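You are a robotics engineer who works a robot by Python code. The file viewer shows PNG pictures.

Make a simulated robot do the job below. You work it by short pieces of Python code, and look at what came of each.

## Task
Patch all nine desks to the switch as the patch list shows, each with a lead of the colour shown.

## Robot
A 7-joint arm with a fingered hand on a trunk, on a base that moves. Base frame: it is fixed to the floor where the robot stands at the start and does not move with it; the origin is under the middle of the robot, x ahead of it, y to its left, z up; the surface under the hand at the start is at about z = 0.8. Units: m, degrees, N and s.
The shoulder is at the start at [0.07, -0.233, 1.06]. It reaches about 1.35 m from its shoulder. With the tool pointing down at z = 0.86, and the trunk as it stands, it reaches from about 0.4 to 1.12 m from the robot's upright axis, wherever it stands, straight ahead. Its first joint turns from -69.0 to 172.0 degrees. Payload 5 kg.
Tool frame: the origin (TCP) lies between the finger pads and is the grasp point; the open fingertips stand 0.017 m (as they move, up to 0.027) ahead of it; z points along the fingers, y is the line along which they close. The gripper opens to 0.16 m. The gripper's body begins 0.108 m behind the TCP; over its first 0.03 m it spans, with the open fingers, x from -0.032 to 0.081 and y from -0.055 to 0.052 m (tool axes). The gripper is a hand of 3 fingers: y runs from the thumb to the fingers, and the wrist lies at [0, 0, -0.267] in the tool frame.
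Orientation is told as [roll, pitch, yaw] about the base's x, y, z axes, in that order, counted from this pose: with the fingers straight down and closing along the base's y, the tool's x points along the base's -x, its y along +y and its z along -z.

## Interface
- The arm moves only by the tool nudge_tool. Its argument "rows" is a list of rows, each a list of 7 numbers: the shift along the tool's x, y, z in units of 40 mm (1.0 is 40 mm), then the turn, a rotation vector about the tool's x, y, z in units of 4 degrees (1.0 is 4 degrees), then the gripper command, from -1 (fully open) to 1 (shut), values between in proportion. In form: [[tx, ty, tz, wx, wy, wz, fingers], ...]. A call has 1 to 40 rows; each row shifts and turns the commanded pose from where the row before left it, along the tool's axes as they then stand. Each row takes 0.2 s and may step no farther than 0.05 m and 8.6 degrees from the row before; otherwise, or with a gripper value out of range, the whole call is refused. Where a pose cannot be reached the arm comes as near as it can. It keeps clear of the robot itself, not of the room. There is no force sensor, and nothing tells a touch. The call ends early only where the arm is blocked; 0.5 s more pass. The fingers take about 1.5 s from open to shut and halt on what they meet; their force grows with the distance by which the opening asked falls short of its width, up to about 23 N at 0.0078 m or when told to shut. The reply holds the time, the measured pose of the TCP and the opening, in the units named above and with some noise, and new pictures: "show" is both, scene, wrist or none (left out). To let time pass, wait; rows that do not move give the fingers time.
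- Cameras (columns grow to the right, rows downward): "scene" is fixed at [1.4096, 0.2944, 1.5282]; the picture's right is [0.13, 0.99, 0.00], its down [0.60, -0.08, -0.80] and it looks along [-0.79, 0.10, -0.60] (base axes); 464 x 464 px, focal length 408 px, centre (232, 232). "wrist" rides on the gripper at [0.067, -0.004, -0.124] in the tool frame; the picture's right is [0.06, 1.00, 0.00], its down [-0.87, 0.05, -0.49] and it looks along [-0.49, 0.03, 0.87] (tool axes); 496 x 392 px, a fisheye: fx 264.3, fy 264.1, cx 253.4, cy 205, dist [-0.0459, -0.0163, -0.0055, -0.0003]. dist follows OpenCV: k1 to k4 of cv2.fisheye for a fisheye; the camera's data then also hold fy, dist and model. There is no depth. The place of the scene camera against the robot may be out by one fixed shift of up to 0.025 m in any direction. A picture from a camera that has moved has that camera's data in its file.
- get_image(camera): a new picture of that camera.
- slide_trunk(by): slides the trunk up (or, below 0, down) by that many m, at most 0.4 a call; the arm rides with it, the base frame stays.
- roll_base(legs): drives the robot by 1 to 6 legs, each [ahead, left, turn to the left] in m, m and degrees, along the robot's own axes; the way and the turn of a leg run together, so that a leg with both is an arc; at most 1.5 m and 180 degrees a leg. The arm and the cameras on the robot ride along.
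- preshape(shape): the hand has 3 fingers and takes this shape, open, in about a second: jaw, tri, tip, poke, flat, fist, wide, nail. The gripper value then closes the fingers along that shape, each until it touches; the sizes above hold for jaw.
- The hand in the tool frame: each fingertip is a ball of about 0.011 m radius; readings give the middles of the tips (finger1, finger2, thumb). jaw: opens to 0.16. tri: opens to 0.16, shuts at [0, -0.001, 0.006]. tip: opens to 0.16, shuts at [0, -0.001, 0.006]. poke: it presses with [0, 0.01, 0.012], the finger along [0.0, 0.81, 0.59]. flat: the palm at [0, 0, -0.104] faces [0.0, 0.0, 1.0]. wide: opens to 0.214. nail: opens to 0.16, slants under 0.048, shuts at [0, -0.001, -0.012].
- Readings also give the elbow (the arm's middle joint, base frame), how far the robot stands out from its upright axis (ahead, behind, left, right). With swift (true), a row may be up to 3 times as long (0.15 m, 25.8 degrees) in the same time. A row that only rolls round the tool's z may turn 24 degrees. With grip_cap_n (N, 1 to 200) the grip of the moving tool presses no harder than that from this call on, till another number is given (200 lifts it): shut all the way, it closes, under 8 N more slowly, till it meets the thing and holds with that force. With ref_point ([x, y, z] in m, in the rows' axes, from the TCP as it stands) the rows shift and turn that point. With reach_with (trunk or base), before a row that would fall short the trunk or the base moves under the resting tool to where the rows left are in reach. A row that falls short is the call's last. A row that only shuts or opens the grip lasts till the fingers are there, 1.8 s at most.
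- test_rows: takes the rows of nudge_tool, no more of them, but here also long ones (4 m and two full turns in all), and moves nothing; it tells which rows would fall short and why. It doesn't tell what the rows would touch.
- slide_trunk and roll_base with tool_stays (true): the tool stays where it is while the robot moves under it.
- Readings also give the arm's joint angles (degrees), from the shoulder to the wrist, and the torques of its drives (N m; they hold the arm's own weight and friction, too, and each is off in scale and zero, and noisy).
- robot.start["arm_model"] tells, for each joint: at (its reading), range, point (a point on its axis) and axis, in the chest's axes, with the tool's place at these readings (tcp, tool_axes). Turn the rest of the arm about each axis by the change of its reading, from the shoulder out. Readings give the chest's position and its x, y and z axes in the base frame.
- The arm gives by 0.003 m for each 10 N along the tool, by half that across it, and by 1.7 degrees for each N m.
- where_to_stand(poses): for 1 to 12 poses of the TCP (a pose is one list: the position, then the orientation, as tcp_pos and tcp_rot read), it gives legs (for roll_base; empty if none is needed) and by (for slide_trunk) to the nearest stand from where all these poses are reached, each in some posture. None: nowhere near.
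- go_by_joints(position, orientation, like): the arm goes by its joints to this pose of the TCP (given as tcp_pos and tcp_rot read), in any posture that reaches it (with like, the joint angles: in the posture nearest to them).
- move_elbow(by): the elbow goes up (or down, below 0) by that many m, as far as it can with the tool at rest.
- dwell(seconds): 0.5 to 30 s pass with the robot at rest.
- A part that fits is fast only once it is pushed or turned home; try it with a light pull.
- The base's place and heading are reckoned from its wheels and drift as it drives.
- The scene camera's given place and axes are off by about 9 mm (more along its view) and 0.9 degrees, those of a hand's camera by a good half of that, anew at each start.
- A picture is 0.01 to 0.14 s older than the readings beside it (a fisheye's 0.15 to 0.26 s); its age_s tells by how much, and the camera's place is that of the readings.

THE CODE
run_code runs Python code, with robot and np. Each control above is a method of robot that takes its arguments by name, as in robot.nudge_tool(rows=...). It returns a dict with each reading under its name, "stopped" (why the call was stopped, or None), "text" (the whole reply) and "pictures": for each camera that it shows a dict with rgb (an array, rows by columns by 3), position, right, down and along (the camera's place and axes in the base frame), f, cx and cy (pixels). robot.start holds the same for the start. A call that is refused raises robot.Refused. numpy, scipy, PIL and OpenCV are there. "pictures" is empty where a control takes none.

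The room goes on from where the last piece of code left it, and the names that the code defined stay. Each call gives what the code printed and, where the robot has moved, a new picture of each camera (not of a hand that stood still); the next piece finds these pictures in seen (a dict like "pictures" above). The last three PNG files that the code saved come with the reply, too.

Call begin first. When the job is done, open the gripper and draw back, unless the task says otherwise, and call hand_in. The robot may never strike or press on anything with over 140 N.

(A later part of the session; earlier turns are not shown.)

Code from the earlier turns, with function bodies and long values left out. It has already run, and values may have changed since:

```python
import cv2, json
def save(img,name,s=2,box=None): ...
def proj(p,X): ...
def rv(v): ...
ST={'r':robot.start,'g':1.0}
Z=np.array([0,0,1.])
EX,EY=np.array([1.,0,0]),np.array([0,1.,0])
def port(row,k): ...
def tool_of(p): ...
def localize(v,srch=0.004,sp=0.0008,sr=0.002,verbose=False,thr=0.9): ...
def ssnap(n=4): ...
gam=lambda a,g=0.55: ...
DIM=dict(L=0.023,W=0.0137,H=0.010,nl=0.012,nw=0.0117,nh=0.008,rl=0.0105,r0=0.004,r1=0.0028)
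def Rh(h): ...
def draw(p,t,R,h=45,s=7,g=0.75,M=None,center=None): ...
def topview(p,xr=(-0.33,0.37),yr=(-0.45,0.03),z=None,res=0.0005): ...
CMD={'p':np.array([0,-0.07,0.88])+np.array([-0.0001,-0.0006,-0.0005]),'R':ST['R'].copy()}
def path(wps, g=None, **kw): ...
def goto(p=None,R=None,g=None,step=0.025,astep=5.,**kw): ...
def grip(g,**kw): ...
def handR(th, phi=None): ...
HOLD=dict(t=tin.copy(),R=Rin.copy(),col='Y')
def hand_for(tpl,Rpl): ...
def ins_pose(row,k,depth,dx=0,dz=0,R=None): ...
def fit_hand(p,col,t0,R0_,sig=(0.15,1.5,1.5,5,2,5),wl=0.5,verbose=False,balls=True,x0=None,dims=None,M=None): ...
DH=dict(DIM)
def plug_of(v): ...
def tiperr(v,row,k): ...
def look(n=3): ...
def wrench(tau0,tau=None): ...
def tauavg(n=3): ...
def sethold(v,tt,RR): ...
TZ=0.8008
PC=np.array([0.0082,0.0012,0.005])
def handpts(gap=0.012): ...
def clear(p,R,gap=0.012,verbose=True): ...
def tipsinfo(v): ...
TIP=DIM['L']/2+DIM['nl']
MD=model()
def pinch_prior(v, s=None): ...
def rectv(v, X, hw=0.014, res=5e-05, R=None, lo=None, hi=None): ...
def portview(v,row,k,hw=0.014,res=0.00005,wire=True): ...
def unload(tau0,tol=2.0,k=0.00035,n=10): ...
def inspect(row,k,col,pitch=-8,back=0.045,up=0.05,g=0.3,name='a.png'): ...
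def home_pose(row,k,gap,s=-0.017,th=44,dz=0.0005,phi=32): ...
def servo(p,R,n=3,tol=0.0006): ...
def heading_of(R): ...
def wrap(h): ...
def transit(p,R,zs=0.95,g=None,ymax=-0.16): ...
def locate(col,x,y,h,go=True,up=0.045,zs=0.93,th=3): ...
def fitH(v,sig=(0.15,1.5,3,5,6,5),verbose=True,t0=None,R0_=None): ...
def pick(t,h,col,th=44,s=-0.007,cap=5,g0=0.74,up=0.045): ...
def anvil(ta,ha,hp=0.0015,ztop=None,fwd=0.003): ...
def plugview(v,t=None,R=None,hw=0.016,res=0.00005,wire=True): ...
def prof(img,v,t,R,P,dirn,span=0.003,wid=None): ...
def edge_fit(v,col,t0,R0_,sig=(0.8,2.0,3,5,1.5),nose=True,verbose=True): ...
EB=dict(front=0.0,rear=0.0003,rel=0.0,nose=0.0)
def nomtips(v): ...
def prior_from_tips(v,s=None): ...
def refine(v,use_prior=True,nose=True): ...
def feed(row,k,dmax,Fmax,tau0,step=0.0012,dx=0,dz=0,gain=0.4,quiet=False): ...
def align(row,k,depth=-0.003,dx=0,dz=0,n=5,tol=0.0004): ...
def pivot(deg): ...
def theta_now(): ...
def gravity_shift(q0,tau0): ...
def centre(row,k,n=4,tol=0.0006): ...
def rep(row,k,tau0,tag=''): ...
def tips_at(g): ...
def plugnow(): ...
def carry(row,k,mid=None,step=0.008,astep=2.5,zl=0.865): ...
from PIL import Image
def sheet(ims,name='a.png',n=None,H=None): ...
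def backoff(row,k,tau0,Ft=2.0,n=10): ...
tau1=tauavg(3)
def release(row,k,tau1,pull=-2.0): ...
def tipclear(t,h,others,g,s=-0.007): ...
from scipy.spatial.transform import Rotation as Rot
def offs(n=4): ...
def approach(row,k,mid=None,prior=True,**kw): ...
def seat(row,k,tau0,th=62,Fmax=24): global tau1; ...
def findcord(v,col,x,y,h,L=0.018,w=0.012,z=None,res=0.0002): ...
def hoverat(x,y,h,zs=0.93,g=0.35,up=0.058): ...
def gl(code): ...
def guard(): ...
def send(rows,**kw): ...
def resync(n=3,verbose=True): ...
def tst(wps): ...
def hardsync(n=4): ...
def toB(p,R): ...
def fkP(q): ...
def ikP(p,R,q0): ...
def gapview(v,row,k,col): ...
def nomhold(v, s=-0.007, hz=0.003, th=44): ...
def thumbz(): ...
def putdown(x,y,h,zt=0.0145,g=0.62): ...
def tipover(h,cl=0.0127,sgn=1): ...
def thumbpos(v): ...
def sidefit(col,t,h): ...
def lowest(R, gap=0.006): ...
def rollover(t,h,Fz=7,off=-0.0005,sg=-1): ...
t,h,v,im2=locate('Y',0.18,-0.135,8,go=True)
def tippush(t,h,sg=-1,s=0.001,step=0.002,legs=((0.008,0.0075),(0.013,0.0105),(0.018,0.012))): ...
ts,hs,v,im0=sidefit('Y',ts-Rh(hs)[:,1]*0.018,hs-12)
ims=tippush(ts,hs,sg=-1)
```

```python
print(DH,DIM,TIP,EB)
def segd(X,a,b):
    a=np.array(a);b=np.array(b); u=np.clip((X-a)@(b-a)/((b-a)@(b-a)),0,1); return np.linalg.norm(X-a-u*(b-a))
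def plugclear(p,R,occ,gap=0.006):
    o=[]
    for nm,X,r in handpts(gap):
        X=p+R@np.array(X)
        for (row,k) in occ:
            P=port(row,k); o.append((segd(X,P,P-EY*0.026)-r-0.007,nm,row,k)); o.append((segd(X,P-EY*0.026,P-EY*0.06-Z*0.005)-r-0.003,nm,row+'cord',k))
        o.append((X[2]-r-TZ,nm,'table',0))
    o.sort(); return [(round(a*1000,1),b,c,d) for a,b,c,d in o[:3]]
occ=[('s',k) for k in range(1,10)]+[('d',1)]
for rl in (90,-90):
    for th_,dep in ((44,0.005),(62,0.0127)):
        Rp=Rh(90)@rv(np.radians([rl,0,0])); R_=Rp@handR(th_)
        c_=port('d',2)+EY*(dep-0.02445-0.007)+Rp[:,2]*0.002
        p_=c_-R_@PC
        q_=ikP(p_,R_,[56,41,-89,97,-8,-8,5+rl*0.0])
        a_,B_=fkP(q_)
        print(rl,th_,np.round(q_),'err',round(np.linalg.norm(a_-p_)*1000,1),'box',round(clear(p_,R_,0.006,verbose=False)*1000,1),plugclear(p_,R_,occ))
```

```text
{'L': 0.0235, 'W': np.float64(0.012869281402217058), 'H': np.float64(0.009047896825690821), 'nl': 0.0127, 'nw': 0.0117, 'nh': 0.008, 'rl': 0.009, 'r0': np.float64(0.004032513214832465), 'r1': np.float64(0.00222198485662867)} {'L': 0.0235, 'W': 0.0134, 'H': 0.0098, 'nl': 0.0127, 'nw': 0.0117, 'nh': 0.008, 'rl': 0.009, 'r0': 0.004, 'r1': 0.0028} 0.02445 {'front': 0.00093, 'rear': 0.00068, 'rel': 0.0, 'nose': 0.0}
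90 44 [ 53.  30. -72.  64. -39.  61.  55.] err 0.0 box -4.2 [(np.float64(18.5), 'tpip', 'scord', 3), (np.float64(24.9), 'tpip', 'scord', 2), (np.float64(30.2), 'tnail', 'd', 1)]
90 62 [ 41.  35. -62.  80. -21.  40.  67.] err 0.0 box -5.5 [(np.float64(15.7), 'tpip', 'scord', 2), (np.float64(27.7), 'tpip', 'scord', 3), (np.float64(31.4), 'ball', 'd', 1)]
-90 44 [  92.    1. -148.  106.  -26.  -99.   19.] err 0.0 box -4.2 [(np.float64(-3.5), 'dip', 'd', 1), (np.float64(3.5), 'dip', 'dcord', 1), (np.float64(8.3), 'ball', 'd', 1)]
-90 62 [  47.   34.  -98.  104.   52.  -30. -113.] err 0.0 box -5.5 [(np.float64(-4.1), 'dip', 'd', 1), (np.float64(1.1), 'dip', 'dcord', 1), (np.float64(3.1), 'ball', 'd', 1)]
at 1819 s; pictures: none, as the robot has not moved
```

```python
RX90=rv(np.radians([90,0,0]))
def pinchmid(v):
    tp,tR=tool_of(v); tips=np.array(v['tips']); return tp+tR@((tips[0]+tips[2])/2)
def anvil2(ta,ha,Hh_=0.0134,hp=0.002,s=-0.007,fwd=0.003,th=44):
    R=Rh(ha)@handR(th); A=Rh(ha)
    m=(np.array(ST['r']['fingertips'][0])+np.array(ST['r']['fingertips'][2]))/2
    zt=TZ+0.0098+Hh_/2+hp
    c=np.array([ta[0],ta[1],zt])+A@np.array([s+fwd,-0.0012,0])
    goto(c+Z*0.025-R@m,R,step=0.008,astep=2.5)
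    resync(2)
    goto(c+Z*0.010-R@m,R,step=0.004)
    for i in range(2):
        v=look(2); goto(CMD['p']+0.8*(c+Z*0.009-pinchmid(v)),step=0.002)
    tau0=tauavg(3); ims=[draw(v,ta,A,40,5)]; log=[]
    for i in range(18):
        v=look(2); F=wrench(tau0); e=(pinchmid(v)-c)@A
        log.append('(%.1f %.1f %.1f|%.0f)'%(*(e*1000),F[2]))
        if e[2]<0.0004 or F[2]<-12: break
        goto(CMD['p']-Z*0.001-A@(e*np.array([0.3,0.3,0])),step=0.001)
    print(' '.join(log))
    grip(1,grip_cap_n=200)
    v=look(8); print('F',np.round(wrench(tau0),1),'tips %.1f'%(1000*np.linalg.norm(v['tips'][0]-v['tips'][2])))
    return v,ims
ta,ha,v1,im1=locate('B',0.1207,-0.2151,39,go=True)
ts,hs,v,im0=sidefit('Y',ts-Rh(hs)[:,1]*0.013,hs-5)
resync()
ims=pick(np.array([ts[0],ts[1],TZ+0.0049]),hs,'Y',g0=0.78)
vA,ims2=anvil2(ta,ha)
m_=pinchmid(vA); t0_=m_+Rh(ha)@np.array([0.007,0.0012,0]); t0_[2]=TZ+0.0098+0.0067
tt,RR,d,rms=fit_hand(vA,'Y',t0_,Rh(ha)@RX90,sig=(2,0.3,1.5,3,4,1),verbose=True,M=MD)
sheet([im1,im0]+ims+ims2+[draw(vA,t0_,Rh(ha)@RX90,36,6),draw(vA,tt,RR,36,6)],H=432)
```

```text
plug B [ 0.1218 -0.2149  0.8057] h 39.6 rms 0.133 rp [0. 0.]
plug Y [ 0.1721 -0.15    0.8075] h -3.4 rms 0.096 rp [90.  0.]
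resync [-1.9  1.5  0.9] [0.12 0.02 0.41]
hand fit [ 0.13 -0.05  3.65  1.96 -0.75  1.73  4.16 -2.39] rms 0.30 tip shift [0.11 0.68 3.98]
touch 4.3 pressed 5.4 [  1.6  -0.2 -10.1]
hand fit [ 0.03  2.48 -2.01 -2.75  0.98  3.3   3.36 -2.9 ] rms 0.29 tip shift [-0.01  3.87 -2.46]
hand fit [ 0.01 -0.45 -1.2   1.66  3.56 -1.22  3.55 -3.03] rms 0.32 tip shift [-0.04 -0.95 -2.72]
tips in plug frame [[-6.0, 13.7, 5.4], [8.3, -5.8, 24.8], [-7.9, -17.7, 6.8]] gap 0.0037
resync [ 0.8 -0.8 -0.7] [-0.12 -0.08 -0.23]
(0.4 -0.4 9.2|-0) (0.3 -0.2 7.6|-0) (0.1 1.0 6.7|-1) (0.0 1.0 6.7|-0) (-0.5 0.2 7.1|-2) (-0.1 0.8 6.2|-3) (0.6 1.6 5.9|-5) (0.5 1.5 6.1|-6) (0.2 0.6 4.9|-7) (0.3 1.0 4.7|-6) (0.0 -0.1 4.3|-8) (0.1 -0.2 4.1|-8) (-0.2 -0.2 3.8|-10) (0.2 -0.1 3.6|-13)
F [ -1.6  -0.2 -10.8] tips 27.8
hand fit [ 3.9   0.05  1.17 -0.53 -0.94 -0.5  -2.51 -4.41] rms 0.25 tip shift [ 3.9  -0.16  1.57]
at 1877 s; pictures: scene, wrist, a.png
```

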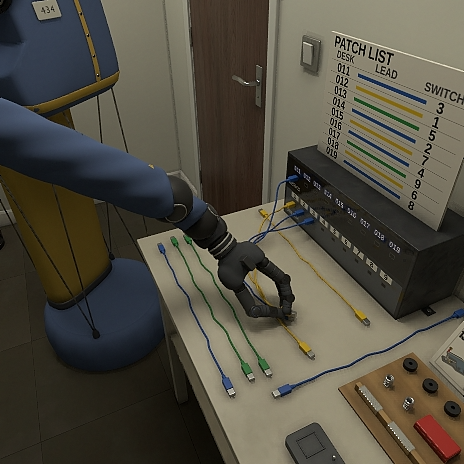

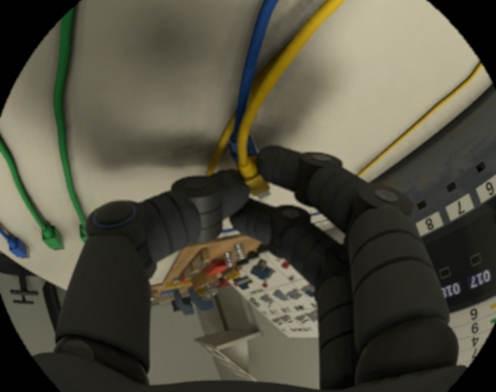

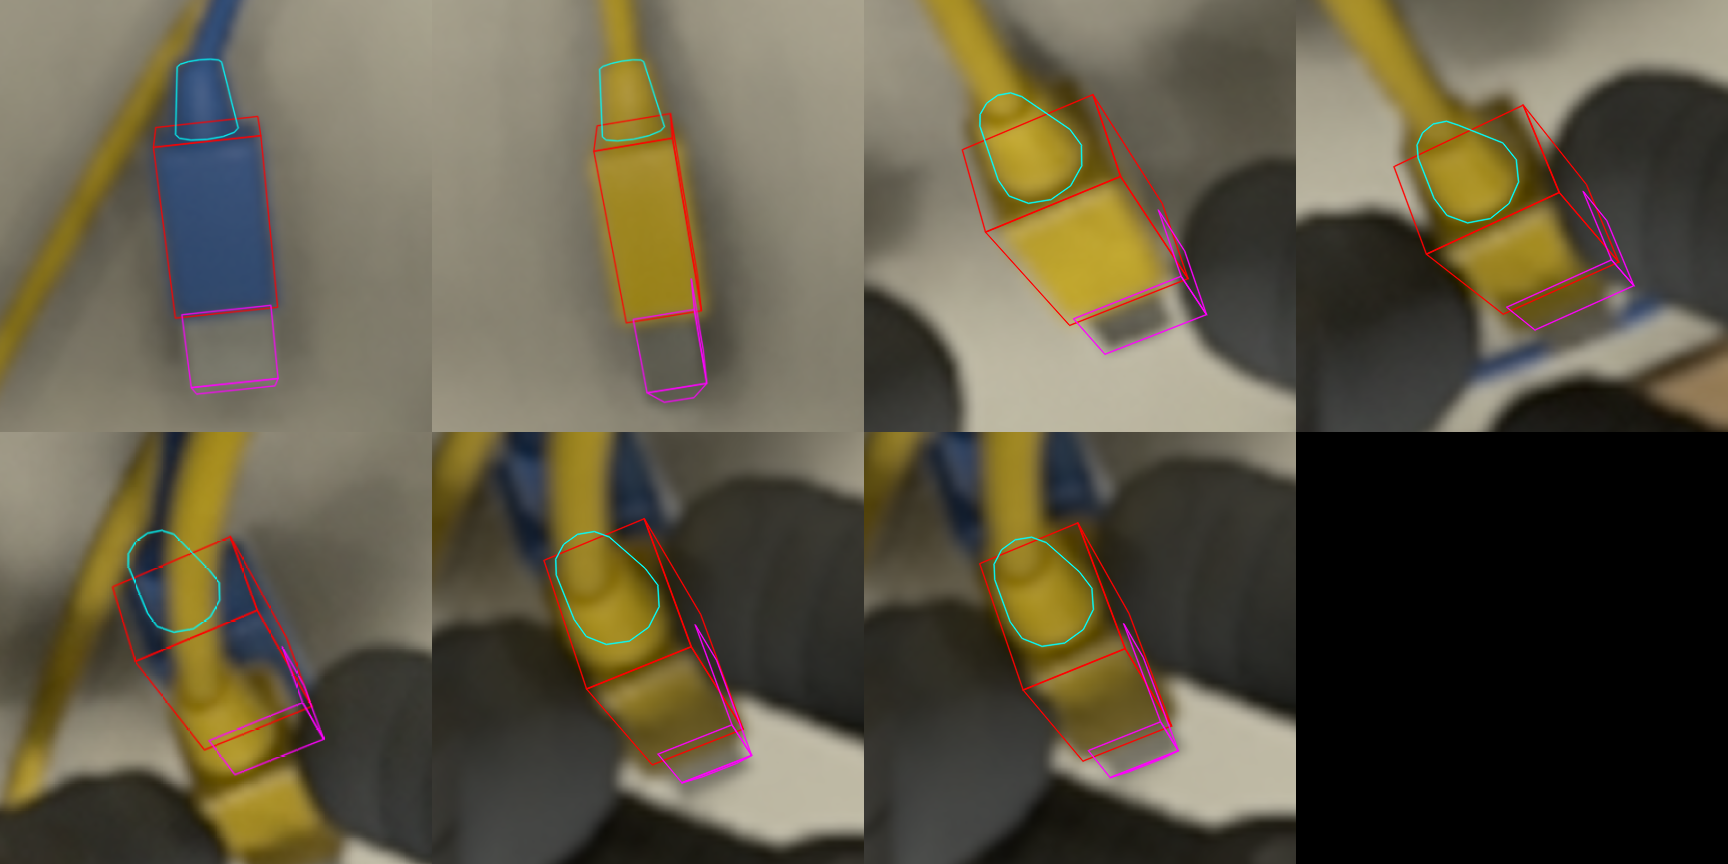

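```python
DH_FLAT=dict(DH)
TARG={'R':Rh(90),'side':False}
def setmode(side):
    DH.update(DH_FLAT); TARG['side']=side; TARG['R']=Rh(90)@(RX90 if side else np.eye(3))
    if side: DH.update(W=0.0098,H=0.0134-0.0006,nw=0.008,nh=0.0117,nl=0.0147)
# convention of the old tiperr
sethold(vA,t0_,Rh(ha))
e_,a_=tiperr(vA,'d',2); tq,Rq=plug_of(vA)
print(e_,a_,tq+Rq[:,0]*TIP-port('d',2),np.degrees(Rot.from_matrix(Rq@Rh(90).T).as_rotvec()))
tt,RR,d,rms=fit_hand(vA,'Y',t0_,Rh(ha)@RX90,sig=(0.3,2.5,1.5,3,4,1),verbose=True,M=MD)
print((tt-t0_)@Rh(ha)*1000)
sethold(vA,tt,RR@RX90.T); tipsinfo(vA)
goto(CMD['p']+Z*0.04,step=0.006)
v=look(12)
setmode(True)
tq,Rq=plug_of(v)
im0=plugview(v)
o=edge_fit(v,'Y',tq,Rq)
sheet([im0,plugview(v,o[0],o[1]),draw(v,o[0],o[1]@RX90,36,7)],H=600)
```

```text
[ 0.2808 -0.1963 -0.1267] [ -0.      -0.     -50.3861] [ 0.2808 -0.1963 -0.1267] [ -0.      -0.     -50.3861]
hand fit [ 0.17  1.71  0.67  0.51 -1.14 -1.11 -4.67 -4.52] rms 0.26 tip shift [0.16 1.23 1.15]
[ 0.1715 -0.6699  1.7102]
tips in plug frame [[-8.3, 13.1, 1.5], [4.6, -10.5, 19.4], [-6.2, -14.4, 5.2]] gap 0.0018
edge fit [-0.78 -0.35 -2.07 -7.24  1.05] tip shift [-0.2  -0.28  2.73] fr0.1 fr-0.1 re0.1 re-0.0 re-0.0 re-0.1 re0.2 re-0.4
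at 1879 s; pictures: scene, wrist, a.png
```

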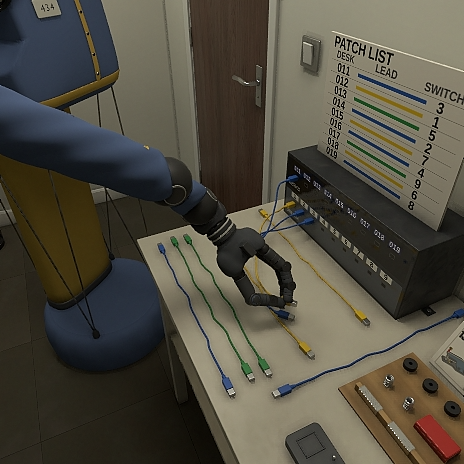

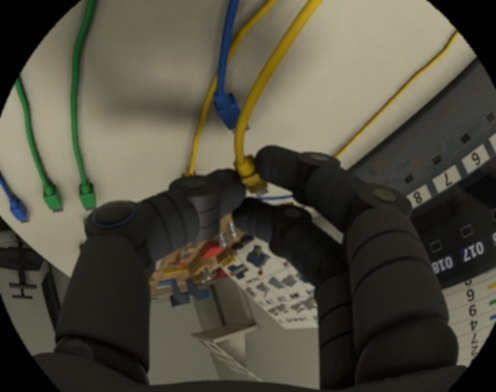

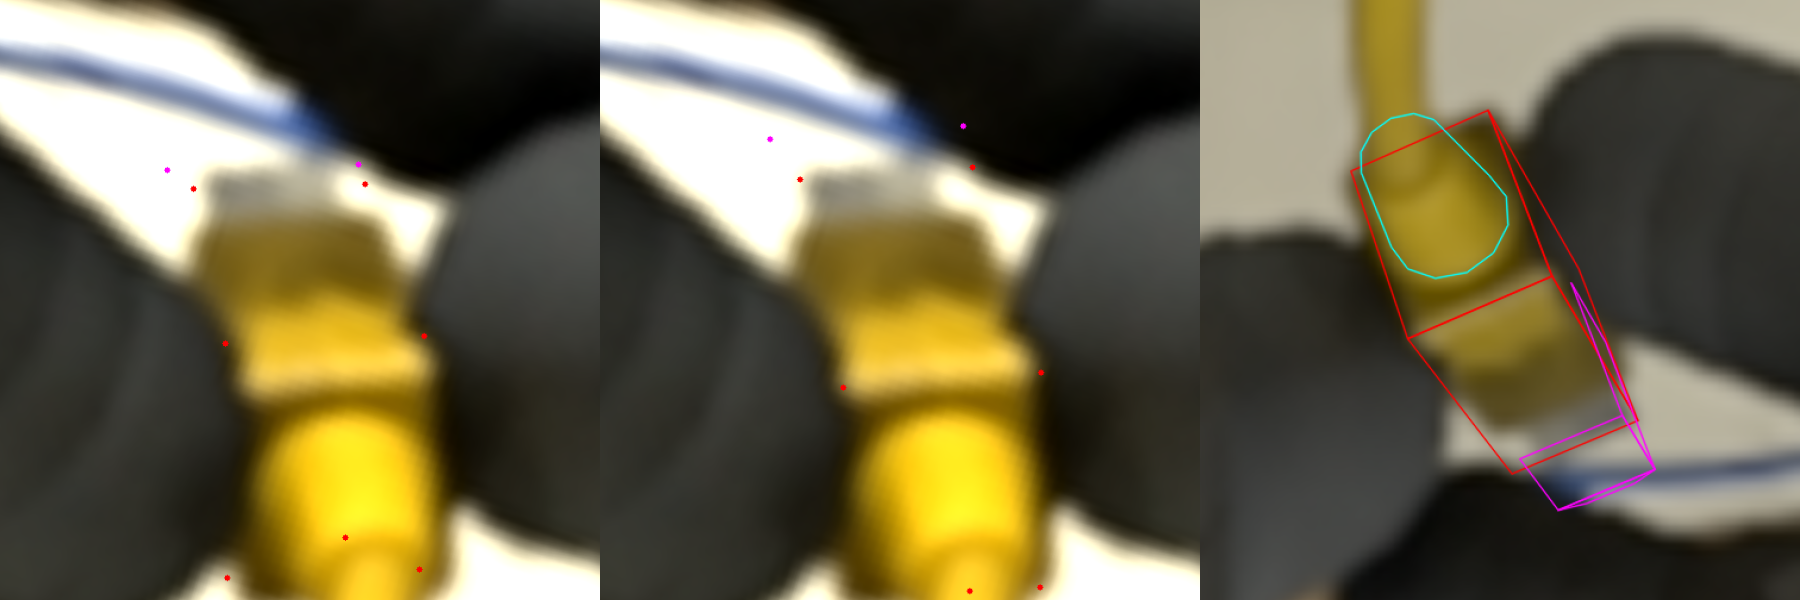

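```python
def tiperr(v,row,k):
    t,R=plug_of(v)
    return t+R[:,0]*TIP-port(row,k), np.degrees(Rot.from_matrix(R@TARG['R'].T).as_rotvec())
o=edge_fit(v,'Y',tq-Rq[:,2]*0.002,Rq,nose=False)
sethold(v,o[0],o[1]); tipsinfo(v)
sheet([plugview(v),draw(v,o[0],o[1]@RX90,36,7)],H=600)
Rt=TARG['R']; P=port('d',2)
tp_,Rp_=plugnow()
wps=[hand_for(tp_+Z*0.05,Rp_),hand_for(np.array([0.0,-0.24,0.95]),Rh(70)@rv(np.radians([30,0,0]))),
     hand_for(np.array([-0.09,-0.17,0.955]),Rh(90)@rv(np.radians([75,0,0]))),
     hand_for(P-EY*0.085+Z*0.004,Rt),ins_pose('d',2,-0.02,R=Rt),ins_pose('d',2,-0.005,R=Rt)]
tst(wps)
for w in wps: print(np.round(w[0],3),round(clear(*w,0.006,verbose=False)*1000),plugclear(*w,occ)[:1])
```

```text
edge fit [-0.85 -0.52  0.81  1.15  0.81] tip shift [-0.01 -0.5  -1.  ] fr-0.2 fr-0.0 fr0.1 fr0.1 re0.2 re0.0 re-0.1 re-0.2 re0.1 re-0.4
tips in plug frame [[-8.4, 13.6, 2.1], [4.7, -9.1, 20.8], [-7.3, -16.1, 7.4]] gap 0.0002
19 every row is in reach
fingertips at the last pose, as now bent (base frame): [[0.485, 0.553, 0.958], [0.497, 0.572, 0.936], [0.488, 0.555, 0.929]]
[ 0.123 -0.222  0.914] 178 [(np.float64(89.9), 'tnail', 'table', 0)]
[ 0.008 -0.251  0.958] 221 [(np.float64(127.5), 'tpip', 'table', 0)]
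[-0.076 -0.178  0.953] 147 [(np.float64(86.5), 'tpip', 'table', 0)]
[-0.125 -0.093  0.942] 62 [(np.float64(43.5), 'tnail', 'dcord', 1)]
[-0.125 -0.052  0.938] 21 [(np.float64(35.9), 'tpip', 'scord', 3)]
[-0.125 -0.037  0.938] 6 [(np.float64(24.9), 'tpip', 'scord', 3)]
at 1879 s; pictures: scene, wrist, a.png
```

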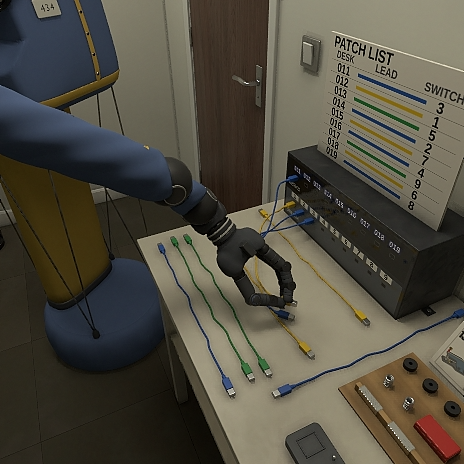

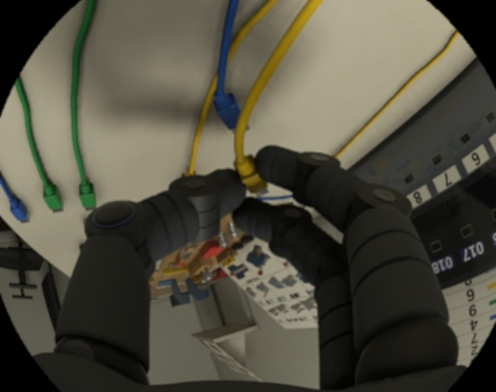

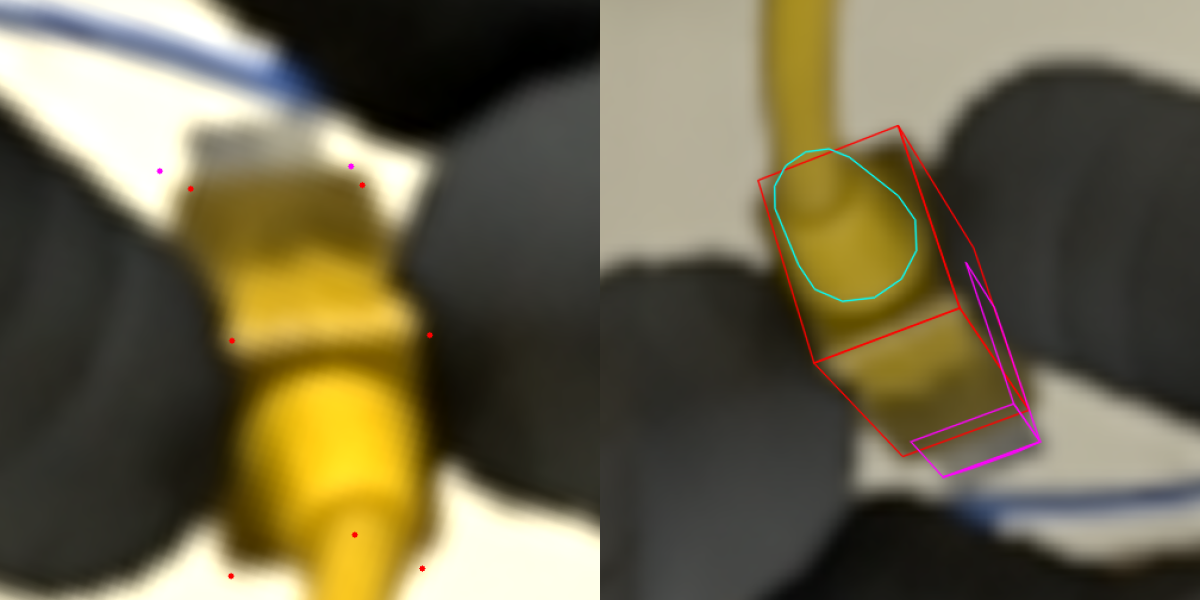

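```python
path([(w[0],w[1],0.008,2.5) for w in wps[:4]])
resync()
path([(wps[4][0],wps[4][1],0.006,2.5),(wps[5][0],wps[5][1],0.004,2.5)])
v=look(16); print(v.get('nf'),tiperr(v,'d',2))
tq,Rq=plug_of(v); im0=plugview(v)
o=edge_fit(v,'Y',tq,Rq,nose=False)
sheet([im0,plugview(v,o[0],o[1]),draw(v,o[0],o[1]@RX90,36,7)],H=600)
print(ST['r']['joint angles'])
```

```text
resync [-3.3 -0.7 -1.8] [ 0.42 -0.38  0.13]
5 (array([ 0.004 , -0.0052,  0.0008]), array([-0.168 , -0.1009,  0.072 ]))
edge fit [  0.55  -0.94  -3.47 -10.49  -0.04] tip shift [-0.41  0.67  3.51] fr0.1 fr0.2 fr-0.0 fr-0.2 re0.1 re0.1 re-0.3 re0.1
[61.0, 35.1, -94.7, 71.1, 3.3, 59.8, 85.4]
at 1896 s; pictures: scene, wrist, a.png
```

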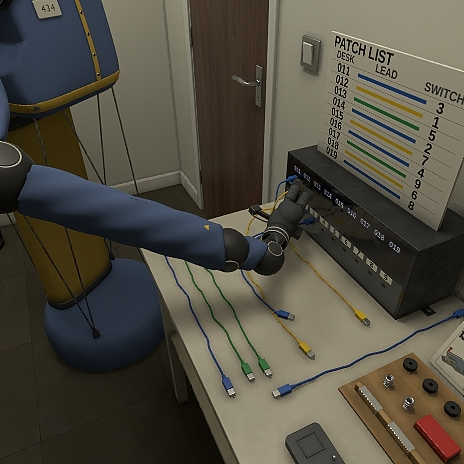

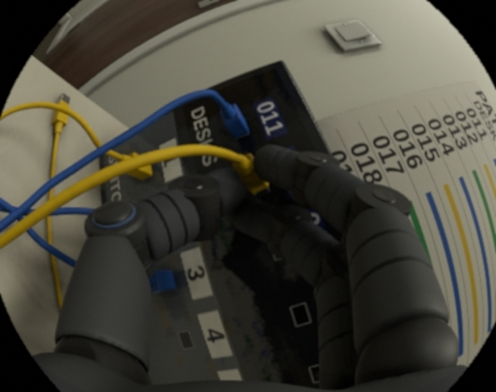

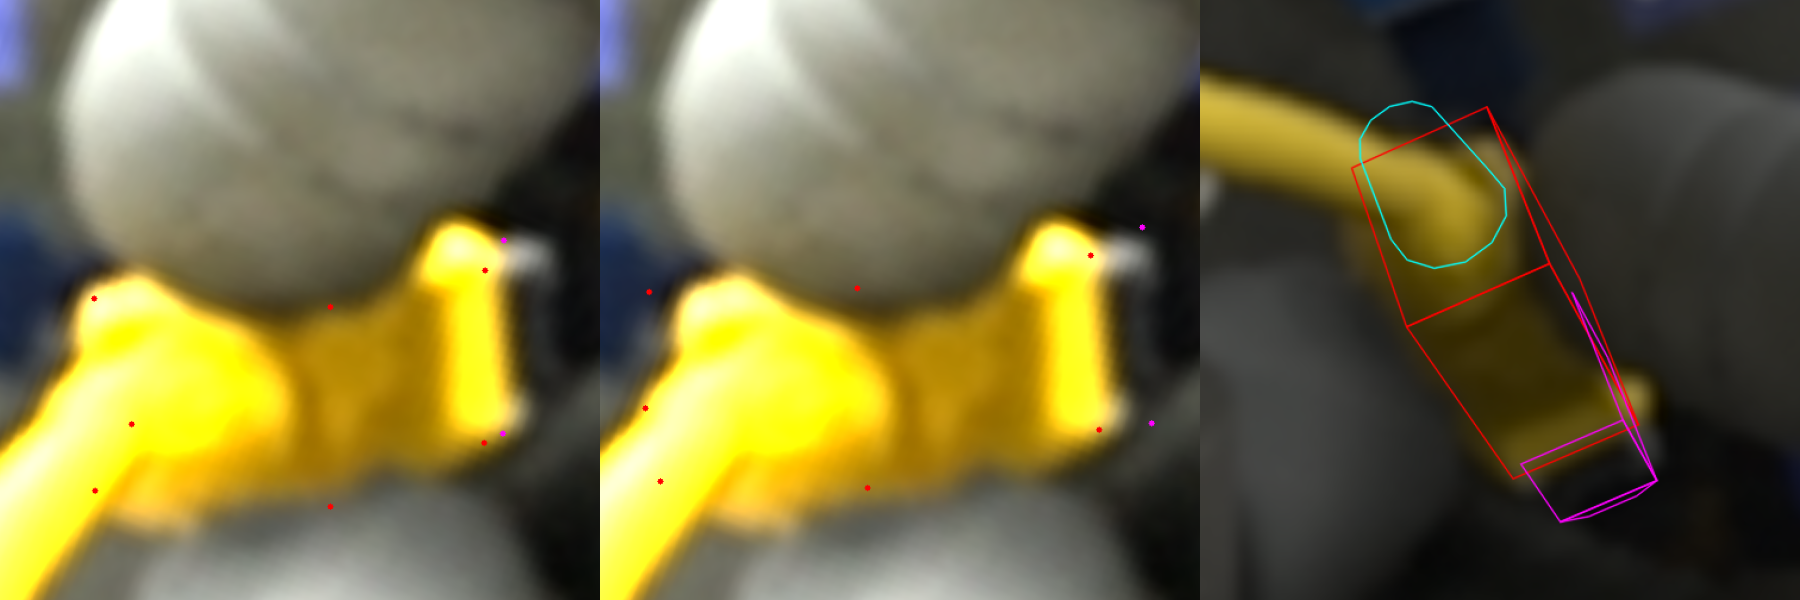

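```python
def overlay(v,s=4,box=(120,60,400,392),g=0.5):
    im=gam(v['rgb'],g).astype(np.uint8)[box[1]:box[3],box[0]:box[2]]
    im=np.ascontiguousarray(cv2.resize(im,None,fx=s,fy=s,interpolation=cv2.INTER_CUBIC))
    for row in 'sd':
        for k in range(1,10):
            P=port(row,k); Q=np.array([P+EX*a*0.0062+Z*b*0.0044 for a,b in ((-1,-1),(1,-1),(1,1),(-1,1))])
            uv=(np.array(proj(v,Q))+0.5-np.array(box[:2]))*s
            cv2.polylines(im,[np.round(uv*16).astype(np.int32)],True,(0,255,0),1,cv2.LINE_AA,4)
    return im
print((tool_of(v)[0]-ST['p'])*1000,np.degrees(Rot.from_matrix(tool_of(v)[1]@ST['R'].T).as_rotvec()),(CMD['p']-ST['p'])*1000)
Image.fromarray(overlay(v)).save('a.png')
v2=localize(dict(v),verbose=True) if False else None
```

```text
[ 2.0896  0.3454 -1.8398] [-0.0441 -0.0252 -0.0367] [-1.9796  0.553  -2.7952]
at 1896 s; pictures: a.png
```

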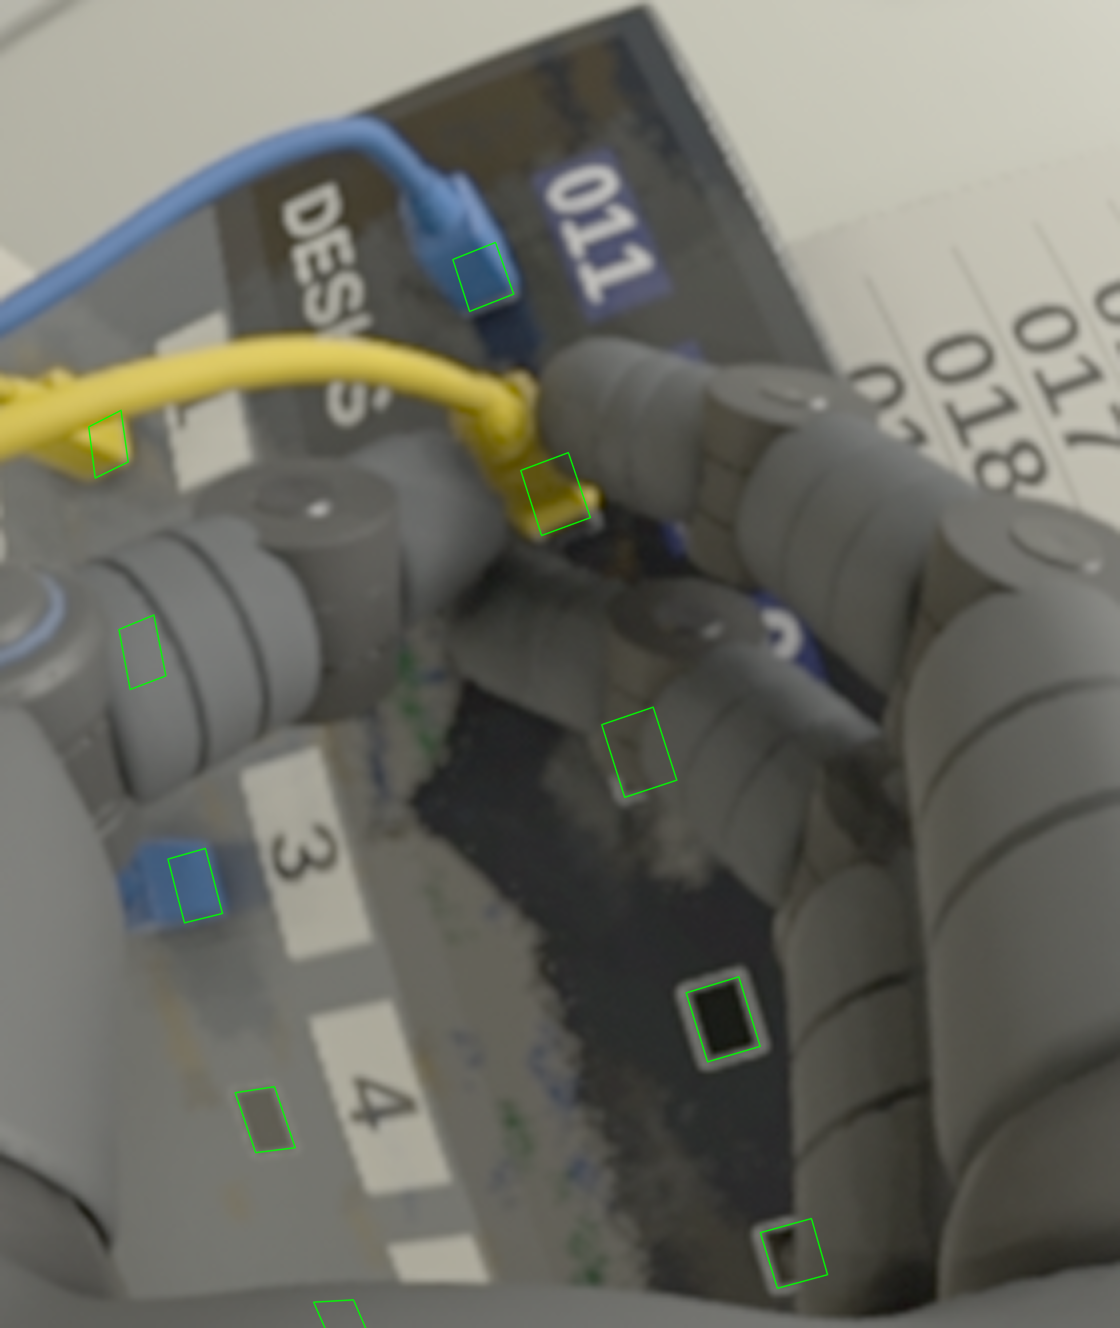

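```python
tq,Rq=plug_of(v)
sethold(v,tq+Rq@np.array([0,0.0005,0.0004]),Rq@rv(np.radians([-3.5,0,0])))
align('d',2)
align('d',2,depth=-0.0015)
v=look(20)
print(tiperr(v,'d',2))
sheet([plugview(v),portview(v,'d',2),portview(v,'d',2,wire=False)],H=600)
```

```text
aligned 4 [ 0.25  0.68 -0.27] [ 0.1  0.6 -0.4]
aligned 4 [-0.24  0.19 -0.09] [-0.3 -0.2  0.1]
(array([-0.0003, -0.0013, -0.    ]), array([-0.2531, -0.188 ,  0.1094]))
at 1900 s; pictures: scene, wrist, a.png
```

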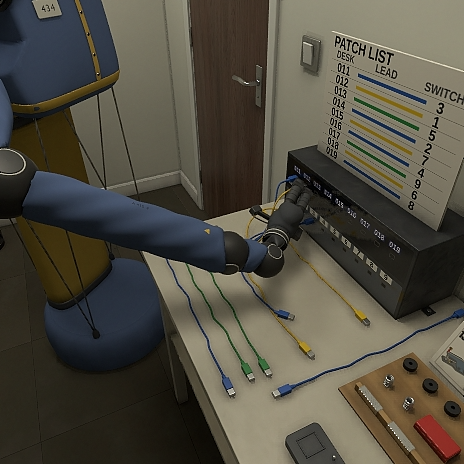

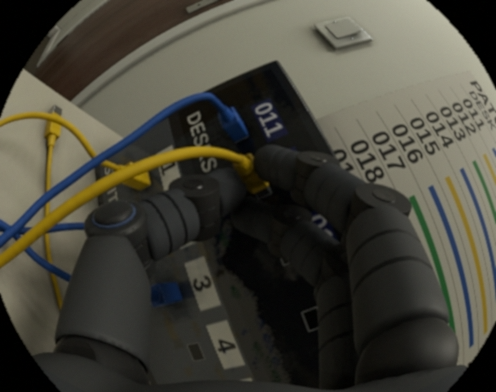

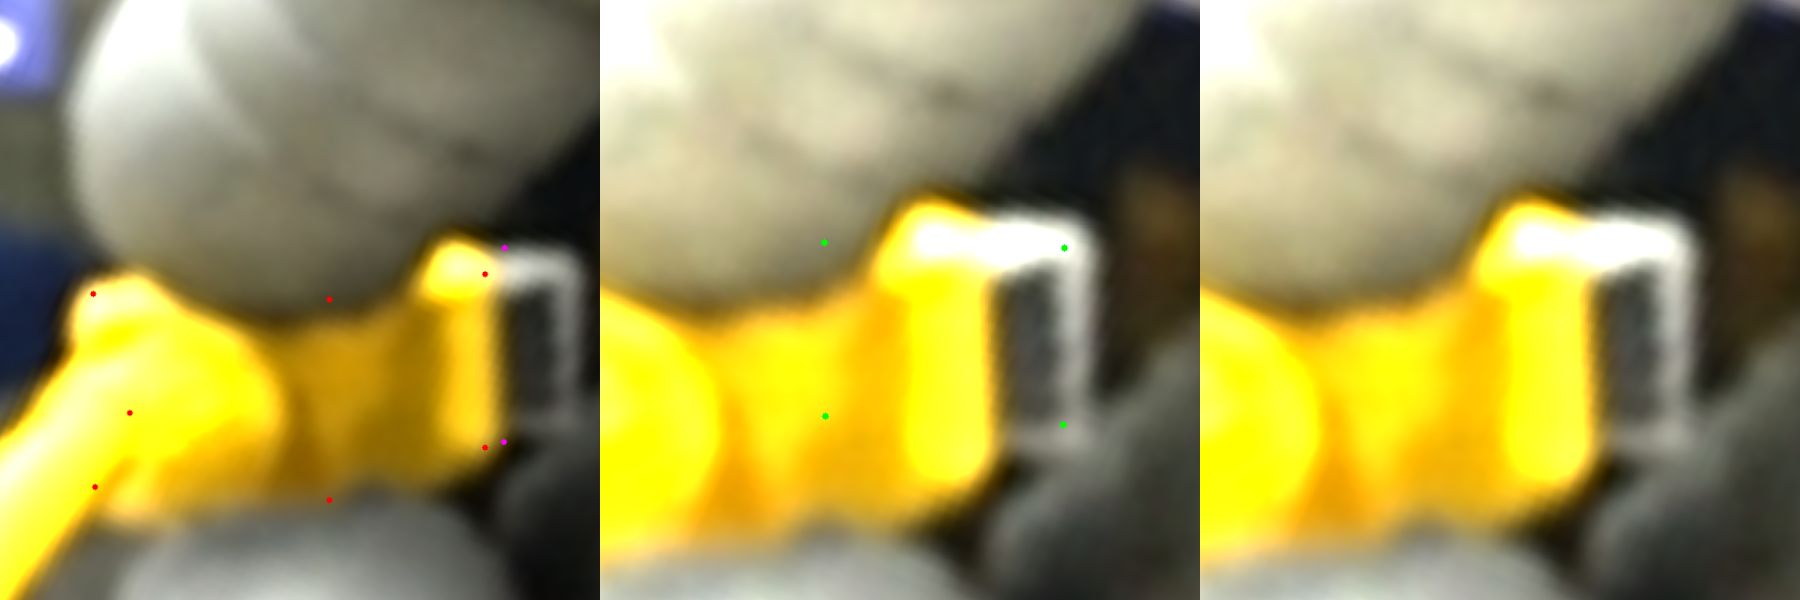

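```python
tau0=tauavg(3)
feed('d',2,0.0065,10,tau0)
v=look(12); sheet([plugview(v),portview(v,'d',2)],H=600)
print(theta_now())
```

```text
feed (-0.3 -1.3 -0.1|0 -0 -0) (-0.6 -0.6 0.5|0 0 -0) (-0.1 0.6 0.2|0 0 0) (0.0 1.7 -0.3|0 1 0) (-0.1 2.0 -0.8|-0 2 -0) (-0.3 3.6 -1.8|0 4 -0) (-0.0 3.9 -1.6|0 5 0) (0.4 4.9 -2.2|-0 8 -1) (0.9 6.5 -1.5|0 6 -0)
95.16840074002975
at 1913 s; pictures: scene, wrist, a.png
```

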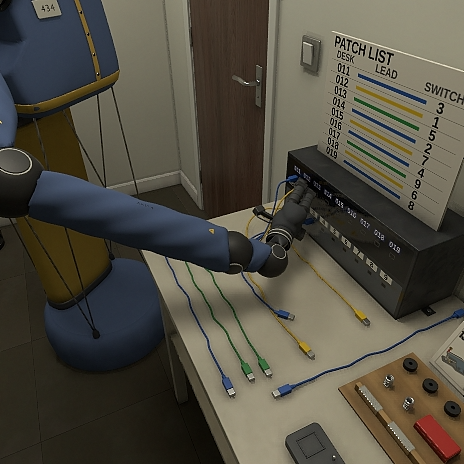

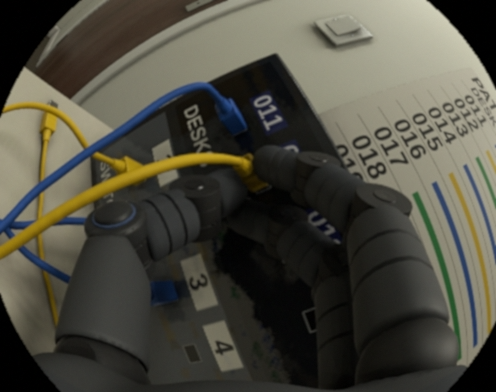

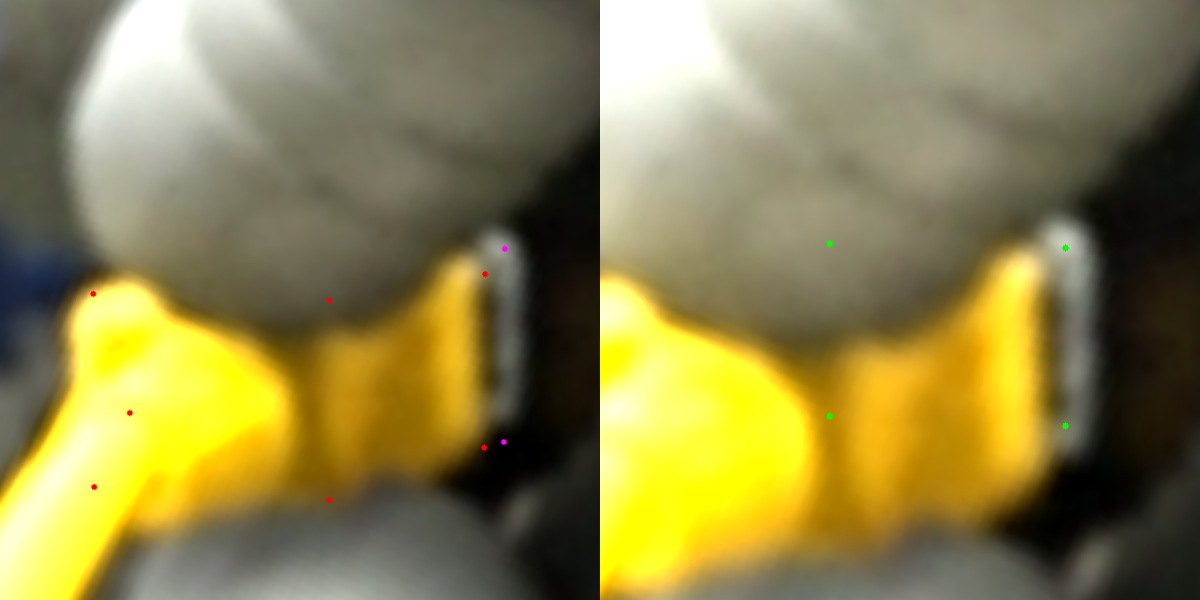

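```python
def theta_now():
    z=HOLD['R'].T@np.array([0,0,1.]); return np.degrees(np.arctan2(z[0],-z[2]))
def pivot(deg):
    ft=np.array(ST['r']['fingertips']); m=(ft[0]+ft[2])/2
    ax=-TARG['R'][:,1]; c=CMD['p']+CMD['R']@m; Ra=CMD['R'].copy(); pa=CMD['p'].copy()
    tp,Rp=pa+Ra@HOLD['t'],Ra@HOLD['R']
    n=int(np.ceil(abs(deg)/2.0)); wp=[]
    for i in range(1,n+1):
        R=rv(ax*np.radians(deg)*i/n)@Ra; wp.append((c-R@m,R,0.0075,2.5))
    path(wp)
    p,R=wp[-1][0],wp[-1][1]
    HOLD['t']=R.T@(tp-p); HOLD['R']=R.T@Rp
print(theta_now())
e=seat('d',2,tau0); print(e,theta_now())
```

```text
46.71746108881811
backoff F [-0.7  2.8  0.7]
centred 6 [-0.5  5.7 -0. ]
feed (-0.4 5.7 0.0|-0 -1 0) (0.0 5.9 0.1|1 2 0) (-0.4 6.2 0.1|-1 4 0) (-0.3 6.5 -0.0|-0 7 -0) (0.7 7.2 -0.1|1 8 -1) (0.3 7.4 0.2|-1 9 0) (0.5 7.8 0.3|-0 11 1) (0.7 8.6 0.0|-1 12 -1) (1.1 9.3 -0.1|0 14 -2) (1.5 13.3 -0.1|0 12 -2) (1.5 13.3 0.2|-0 12 -0) (1.5 13.5 0.2|-0 11 -0) (1.6 13.7 0.2|1 15 -2) (1.7 13.9 0.3|0 18 -1) (1.6 14.1 0.4|-0 22 -2) (1.8 14.4 0.4|2 25 -2)
[0.0018 0.0144 0.0004] 62.003044083052295
at 1944 s; pictures: scene, wrist, b.png
```

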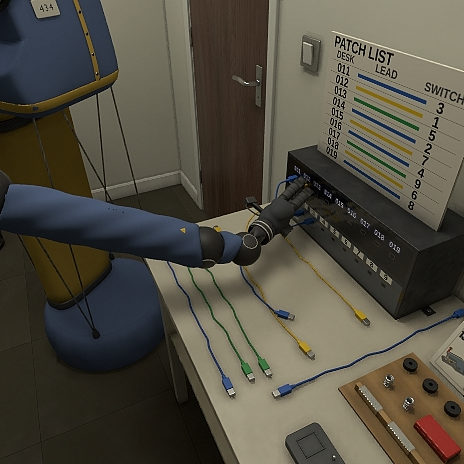

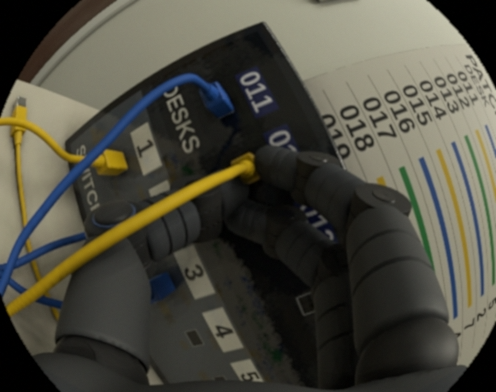

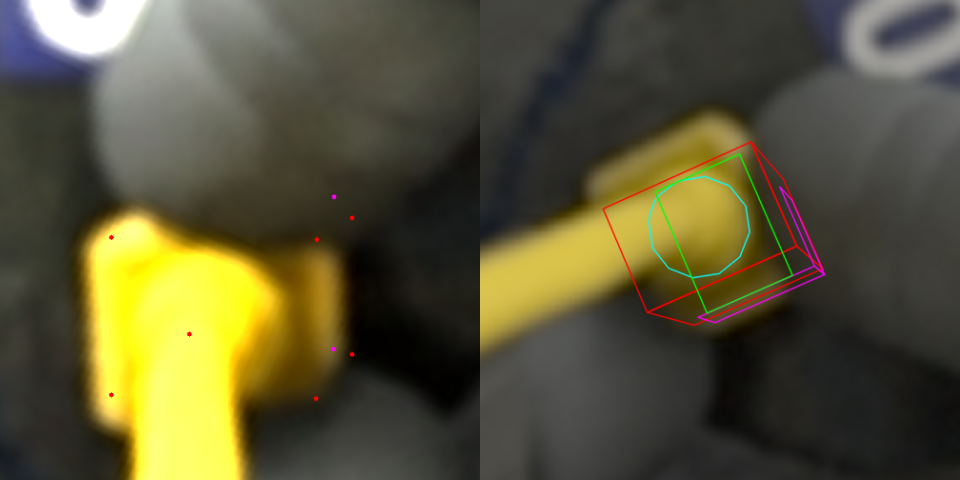

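```python
def release(row,k,tau1,pull=-2.0):
    log=[]; up=TARG['R'][:,2]
    for i in range(12):
        v=look(2); e,a=tiperr(v,row,k); F=wrench(tau1,tauavg(2))
        log.append('(%.1f %.1f %.1f|%.0f %.0f %.0f)'%(*(e*1000),*F))
        if F[1]<pull: break
        d=0.0028 if F[1]>10 else 0.0013
        c=-up*np.clip((e@up-0.0007)*0.5,-0.0006,0.0006)
        goto(CMD['p']-EY*d+c,step=0.001)
    print('pull',' '.join(log))
    goto(CMD['p']+EY*0.001,step=0.001)
    grip(0.85)
    goto(CMD['p']-EY*0.008,step=0.003)
    grip(0.76)
    ex=Z*0.015 if TARG['side'] else 0
    path([(CMD['p']-EY*0.012+up*0.025,CMD['R'],0.008,3),(CMD['p']-EY*0.04+up*0.07+ex,CMD['R'],0.012,3)])
release('d',2,tau1)
sp=ssnap(3); save(sp['rgb'],'a.png',5,(200,150,380,330))
```

```text
pull (1.8 14.4 0.4|2 26 -2) (1.7 14.2 0.3|-2 16 -0) (1.3 14.0 0.3|-1 11 0) (0.3 13.7 0.8|-3 5 2) (-0.0 13.4 1.1|-3 1 3) (-0.1 13.0 1.2|-2 -2 2)
at 1962 s; pictures: scene, wrist, a.png
```

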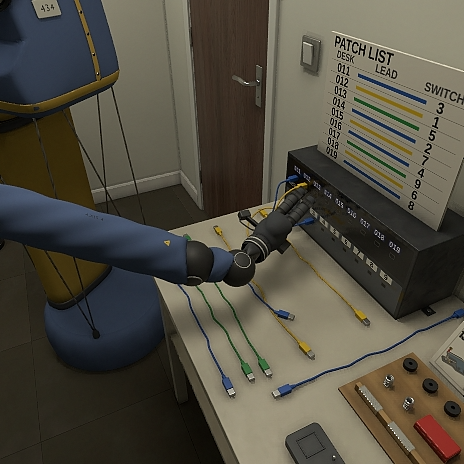

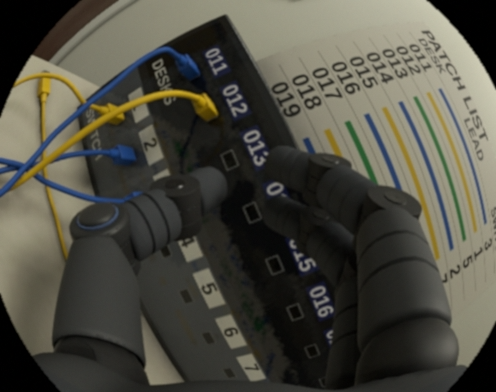

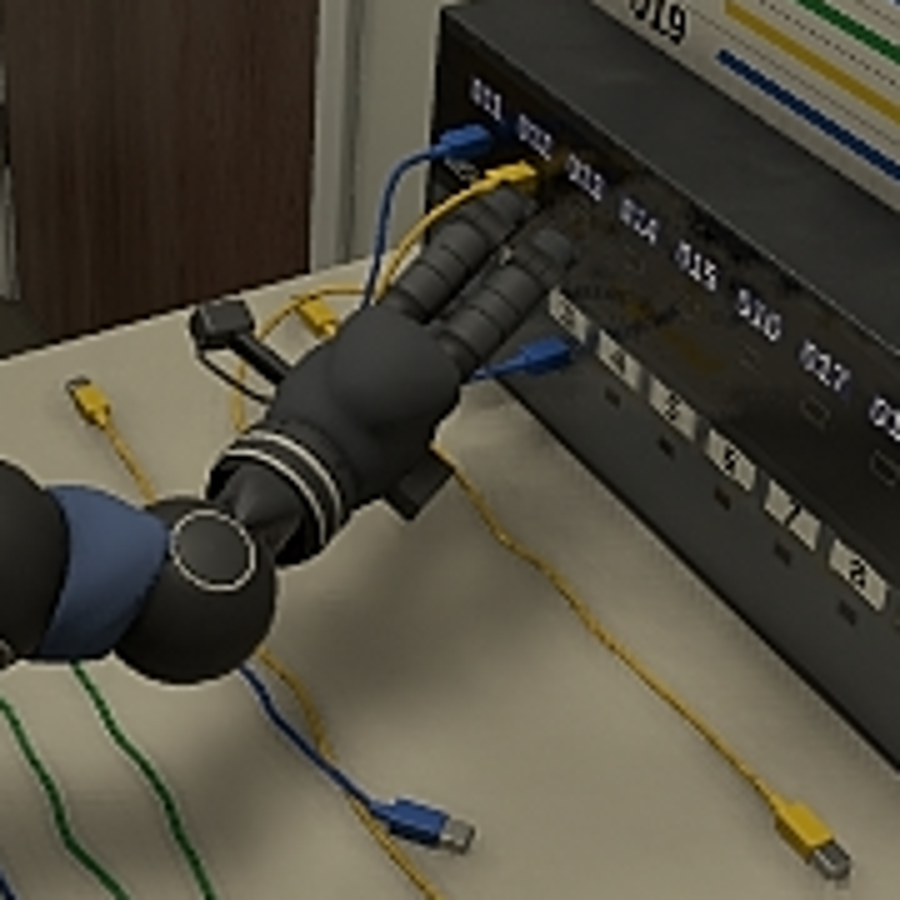

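```python
setmode(False)
path([(np.array([-0.03,-0.12,1.02]),CMD['R'],0.015,3),(np.array([-0.06,-0.11,1.03]),Rh(90)@handR(40),0.015,4)])
resync()
inspect('d',2,'Y')
print(ST['r']['joint angles'])
ta,ha,v,im1=locate('G',-0.23,-0.349,180,go=True,zs=1.03)
resync()
t,h,v,im2=locate('B',-0.21,-0.387,180,go=True)
t3,h3,v,im3=locate('G',-0.226,-0.311,180,go=True)
tv=topview(v,(-0.33,-0.10),(-0.44,-0.18),res=0.0004)
sheet([im1,im2,im3,tv],'b.png')
```

```text
resync [2.6 2.6 1.1] [-0.33  0.27 -0.04]
hand fit [ 0.86  0.21  0.02  0.29  0.07 -0.6   1.7   0.06] rms 0.18 tip shift [ 0.86 -0.05 -0.01]
d 2 nf 9 gap mm 0.1
[108.2, 15.5, -126.7, 95.5, -49.4, 10.7, 27.8]
plug G [-0.2328 -0.3487  0.8057] h 179.4 rms 0.033 rp [0. 0.]
resync [-1.8 -0.4 -2.2] [ 0.08 -0.06  0.08]
plug B [-0.2196 -0.3905  0.8057] h 178.9 rms 0.046 rp [0. 0.]
plug G [-0.2261 -0.3128  0.8057] h -178.7 rms 0.034 rp [0. 0.]
at 1992 s; pictures: scene, wrist, a.png, b.png
```

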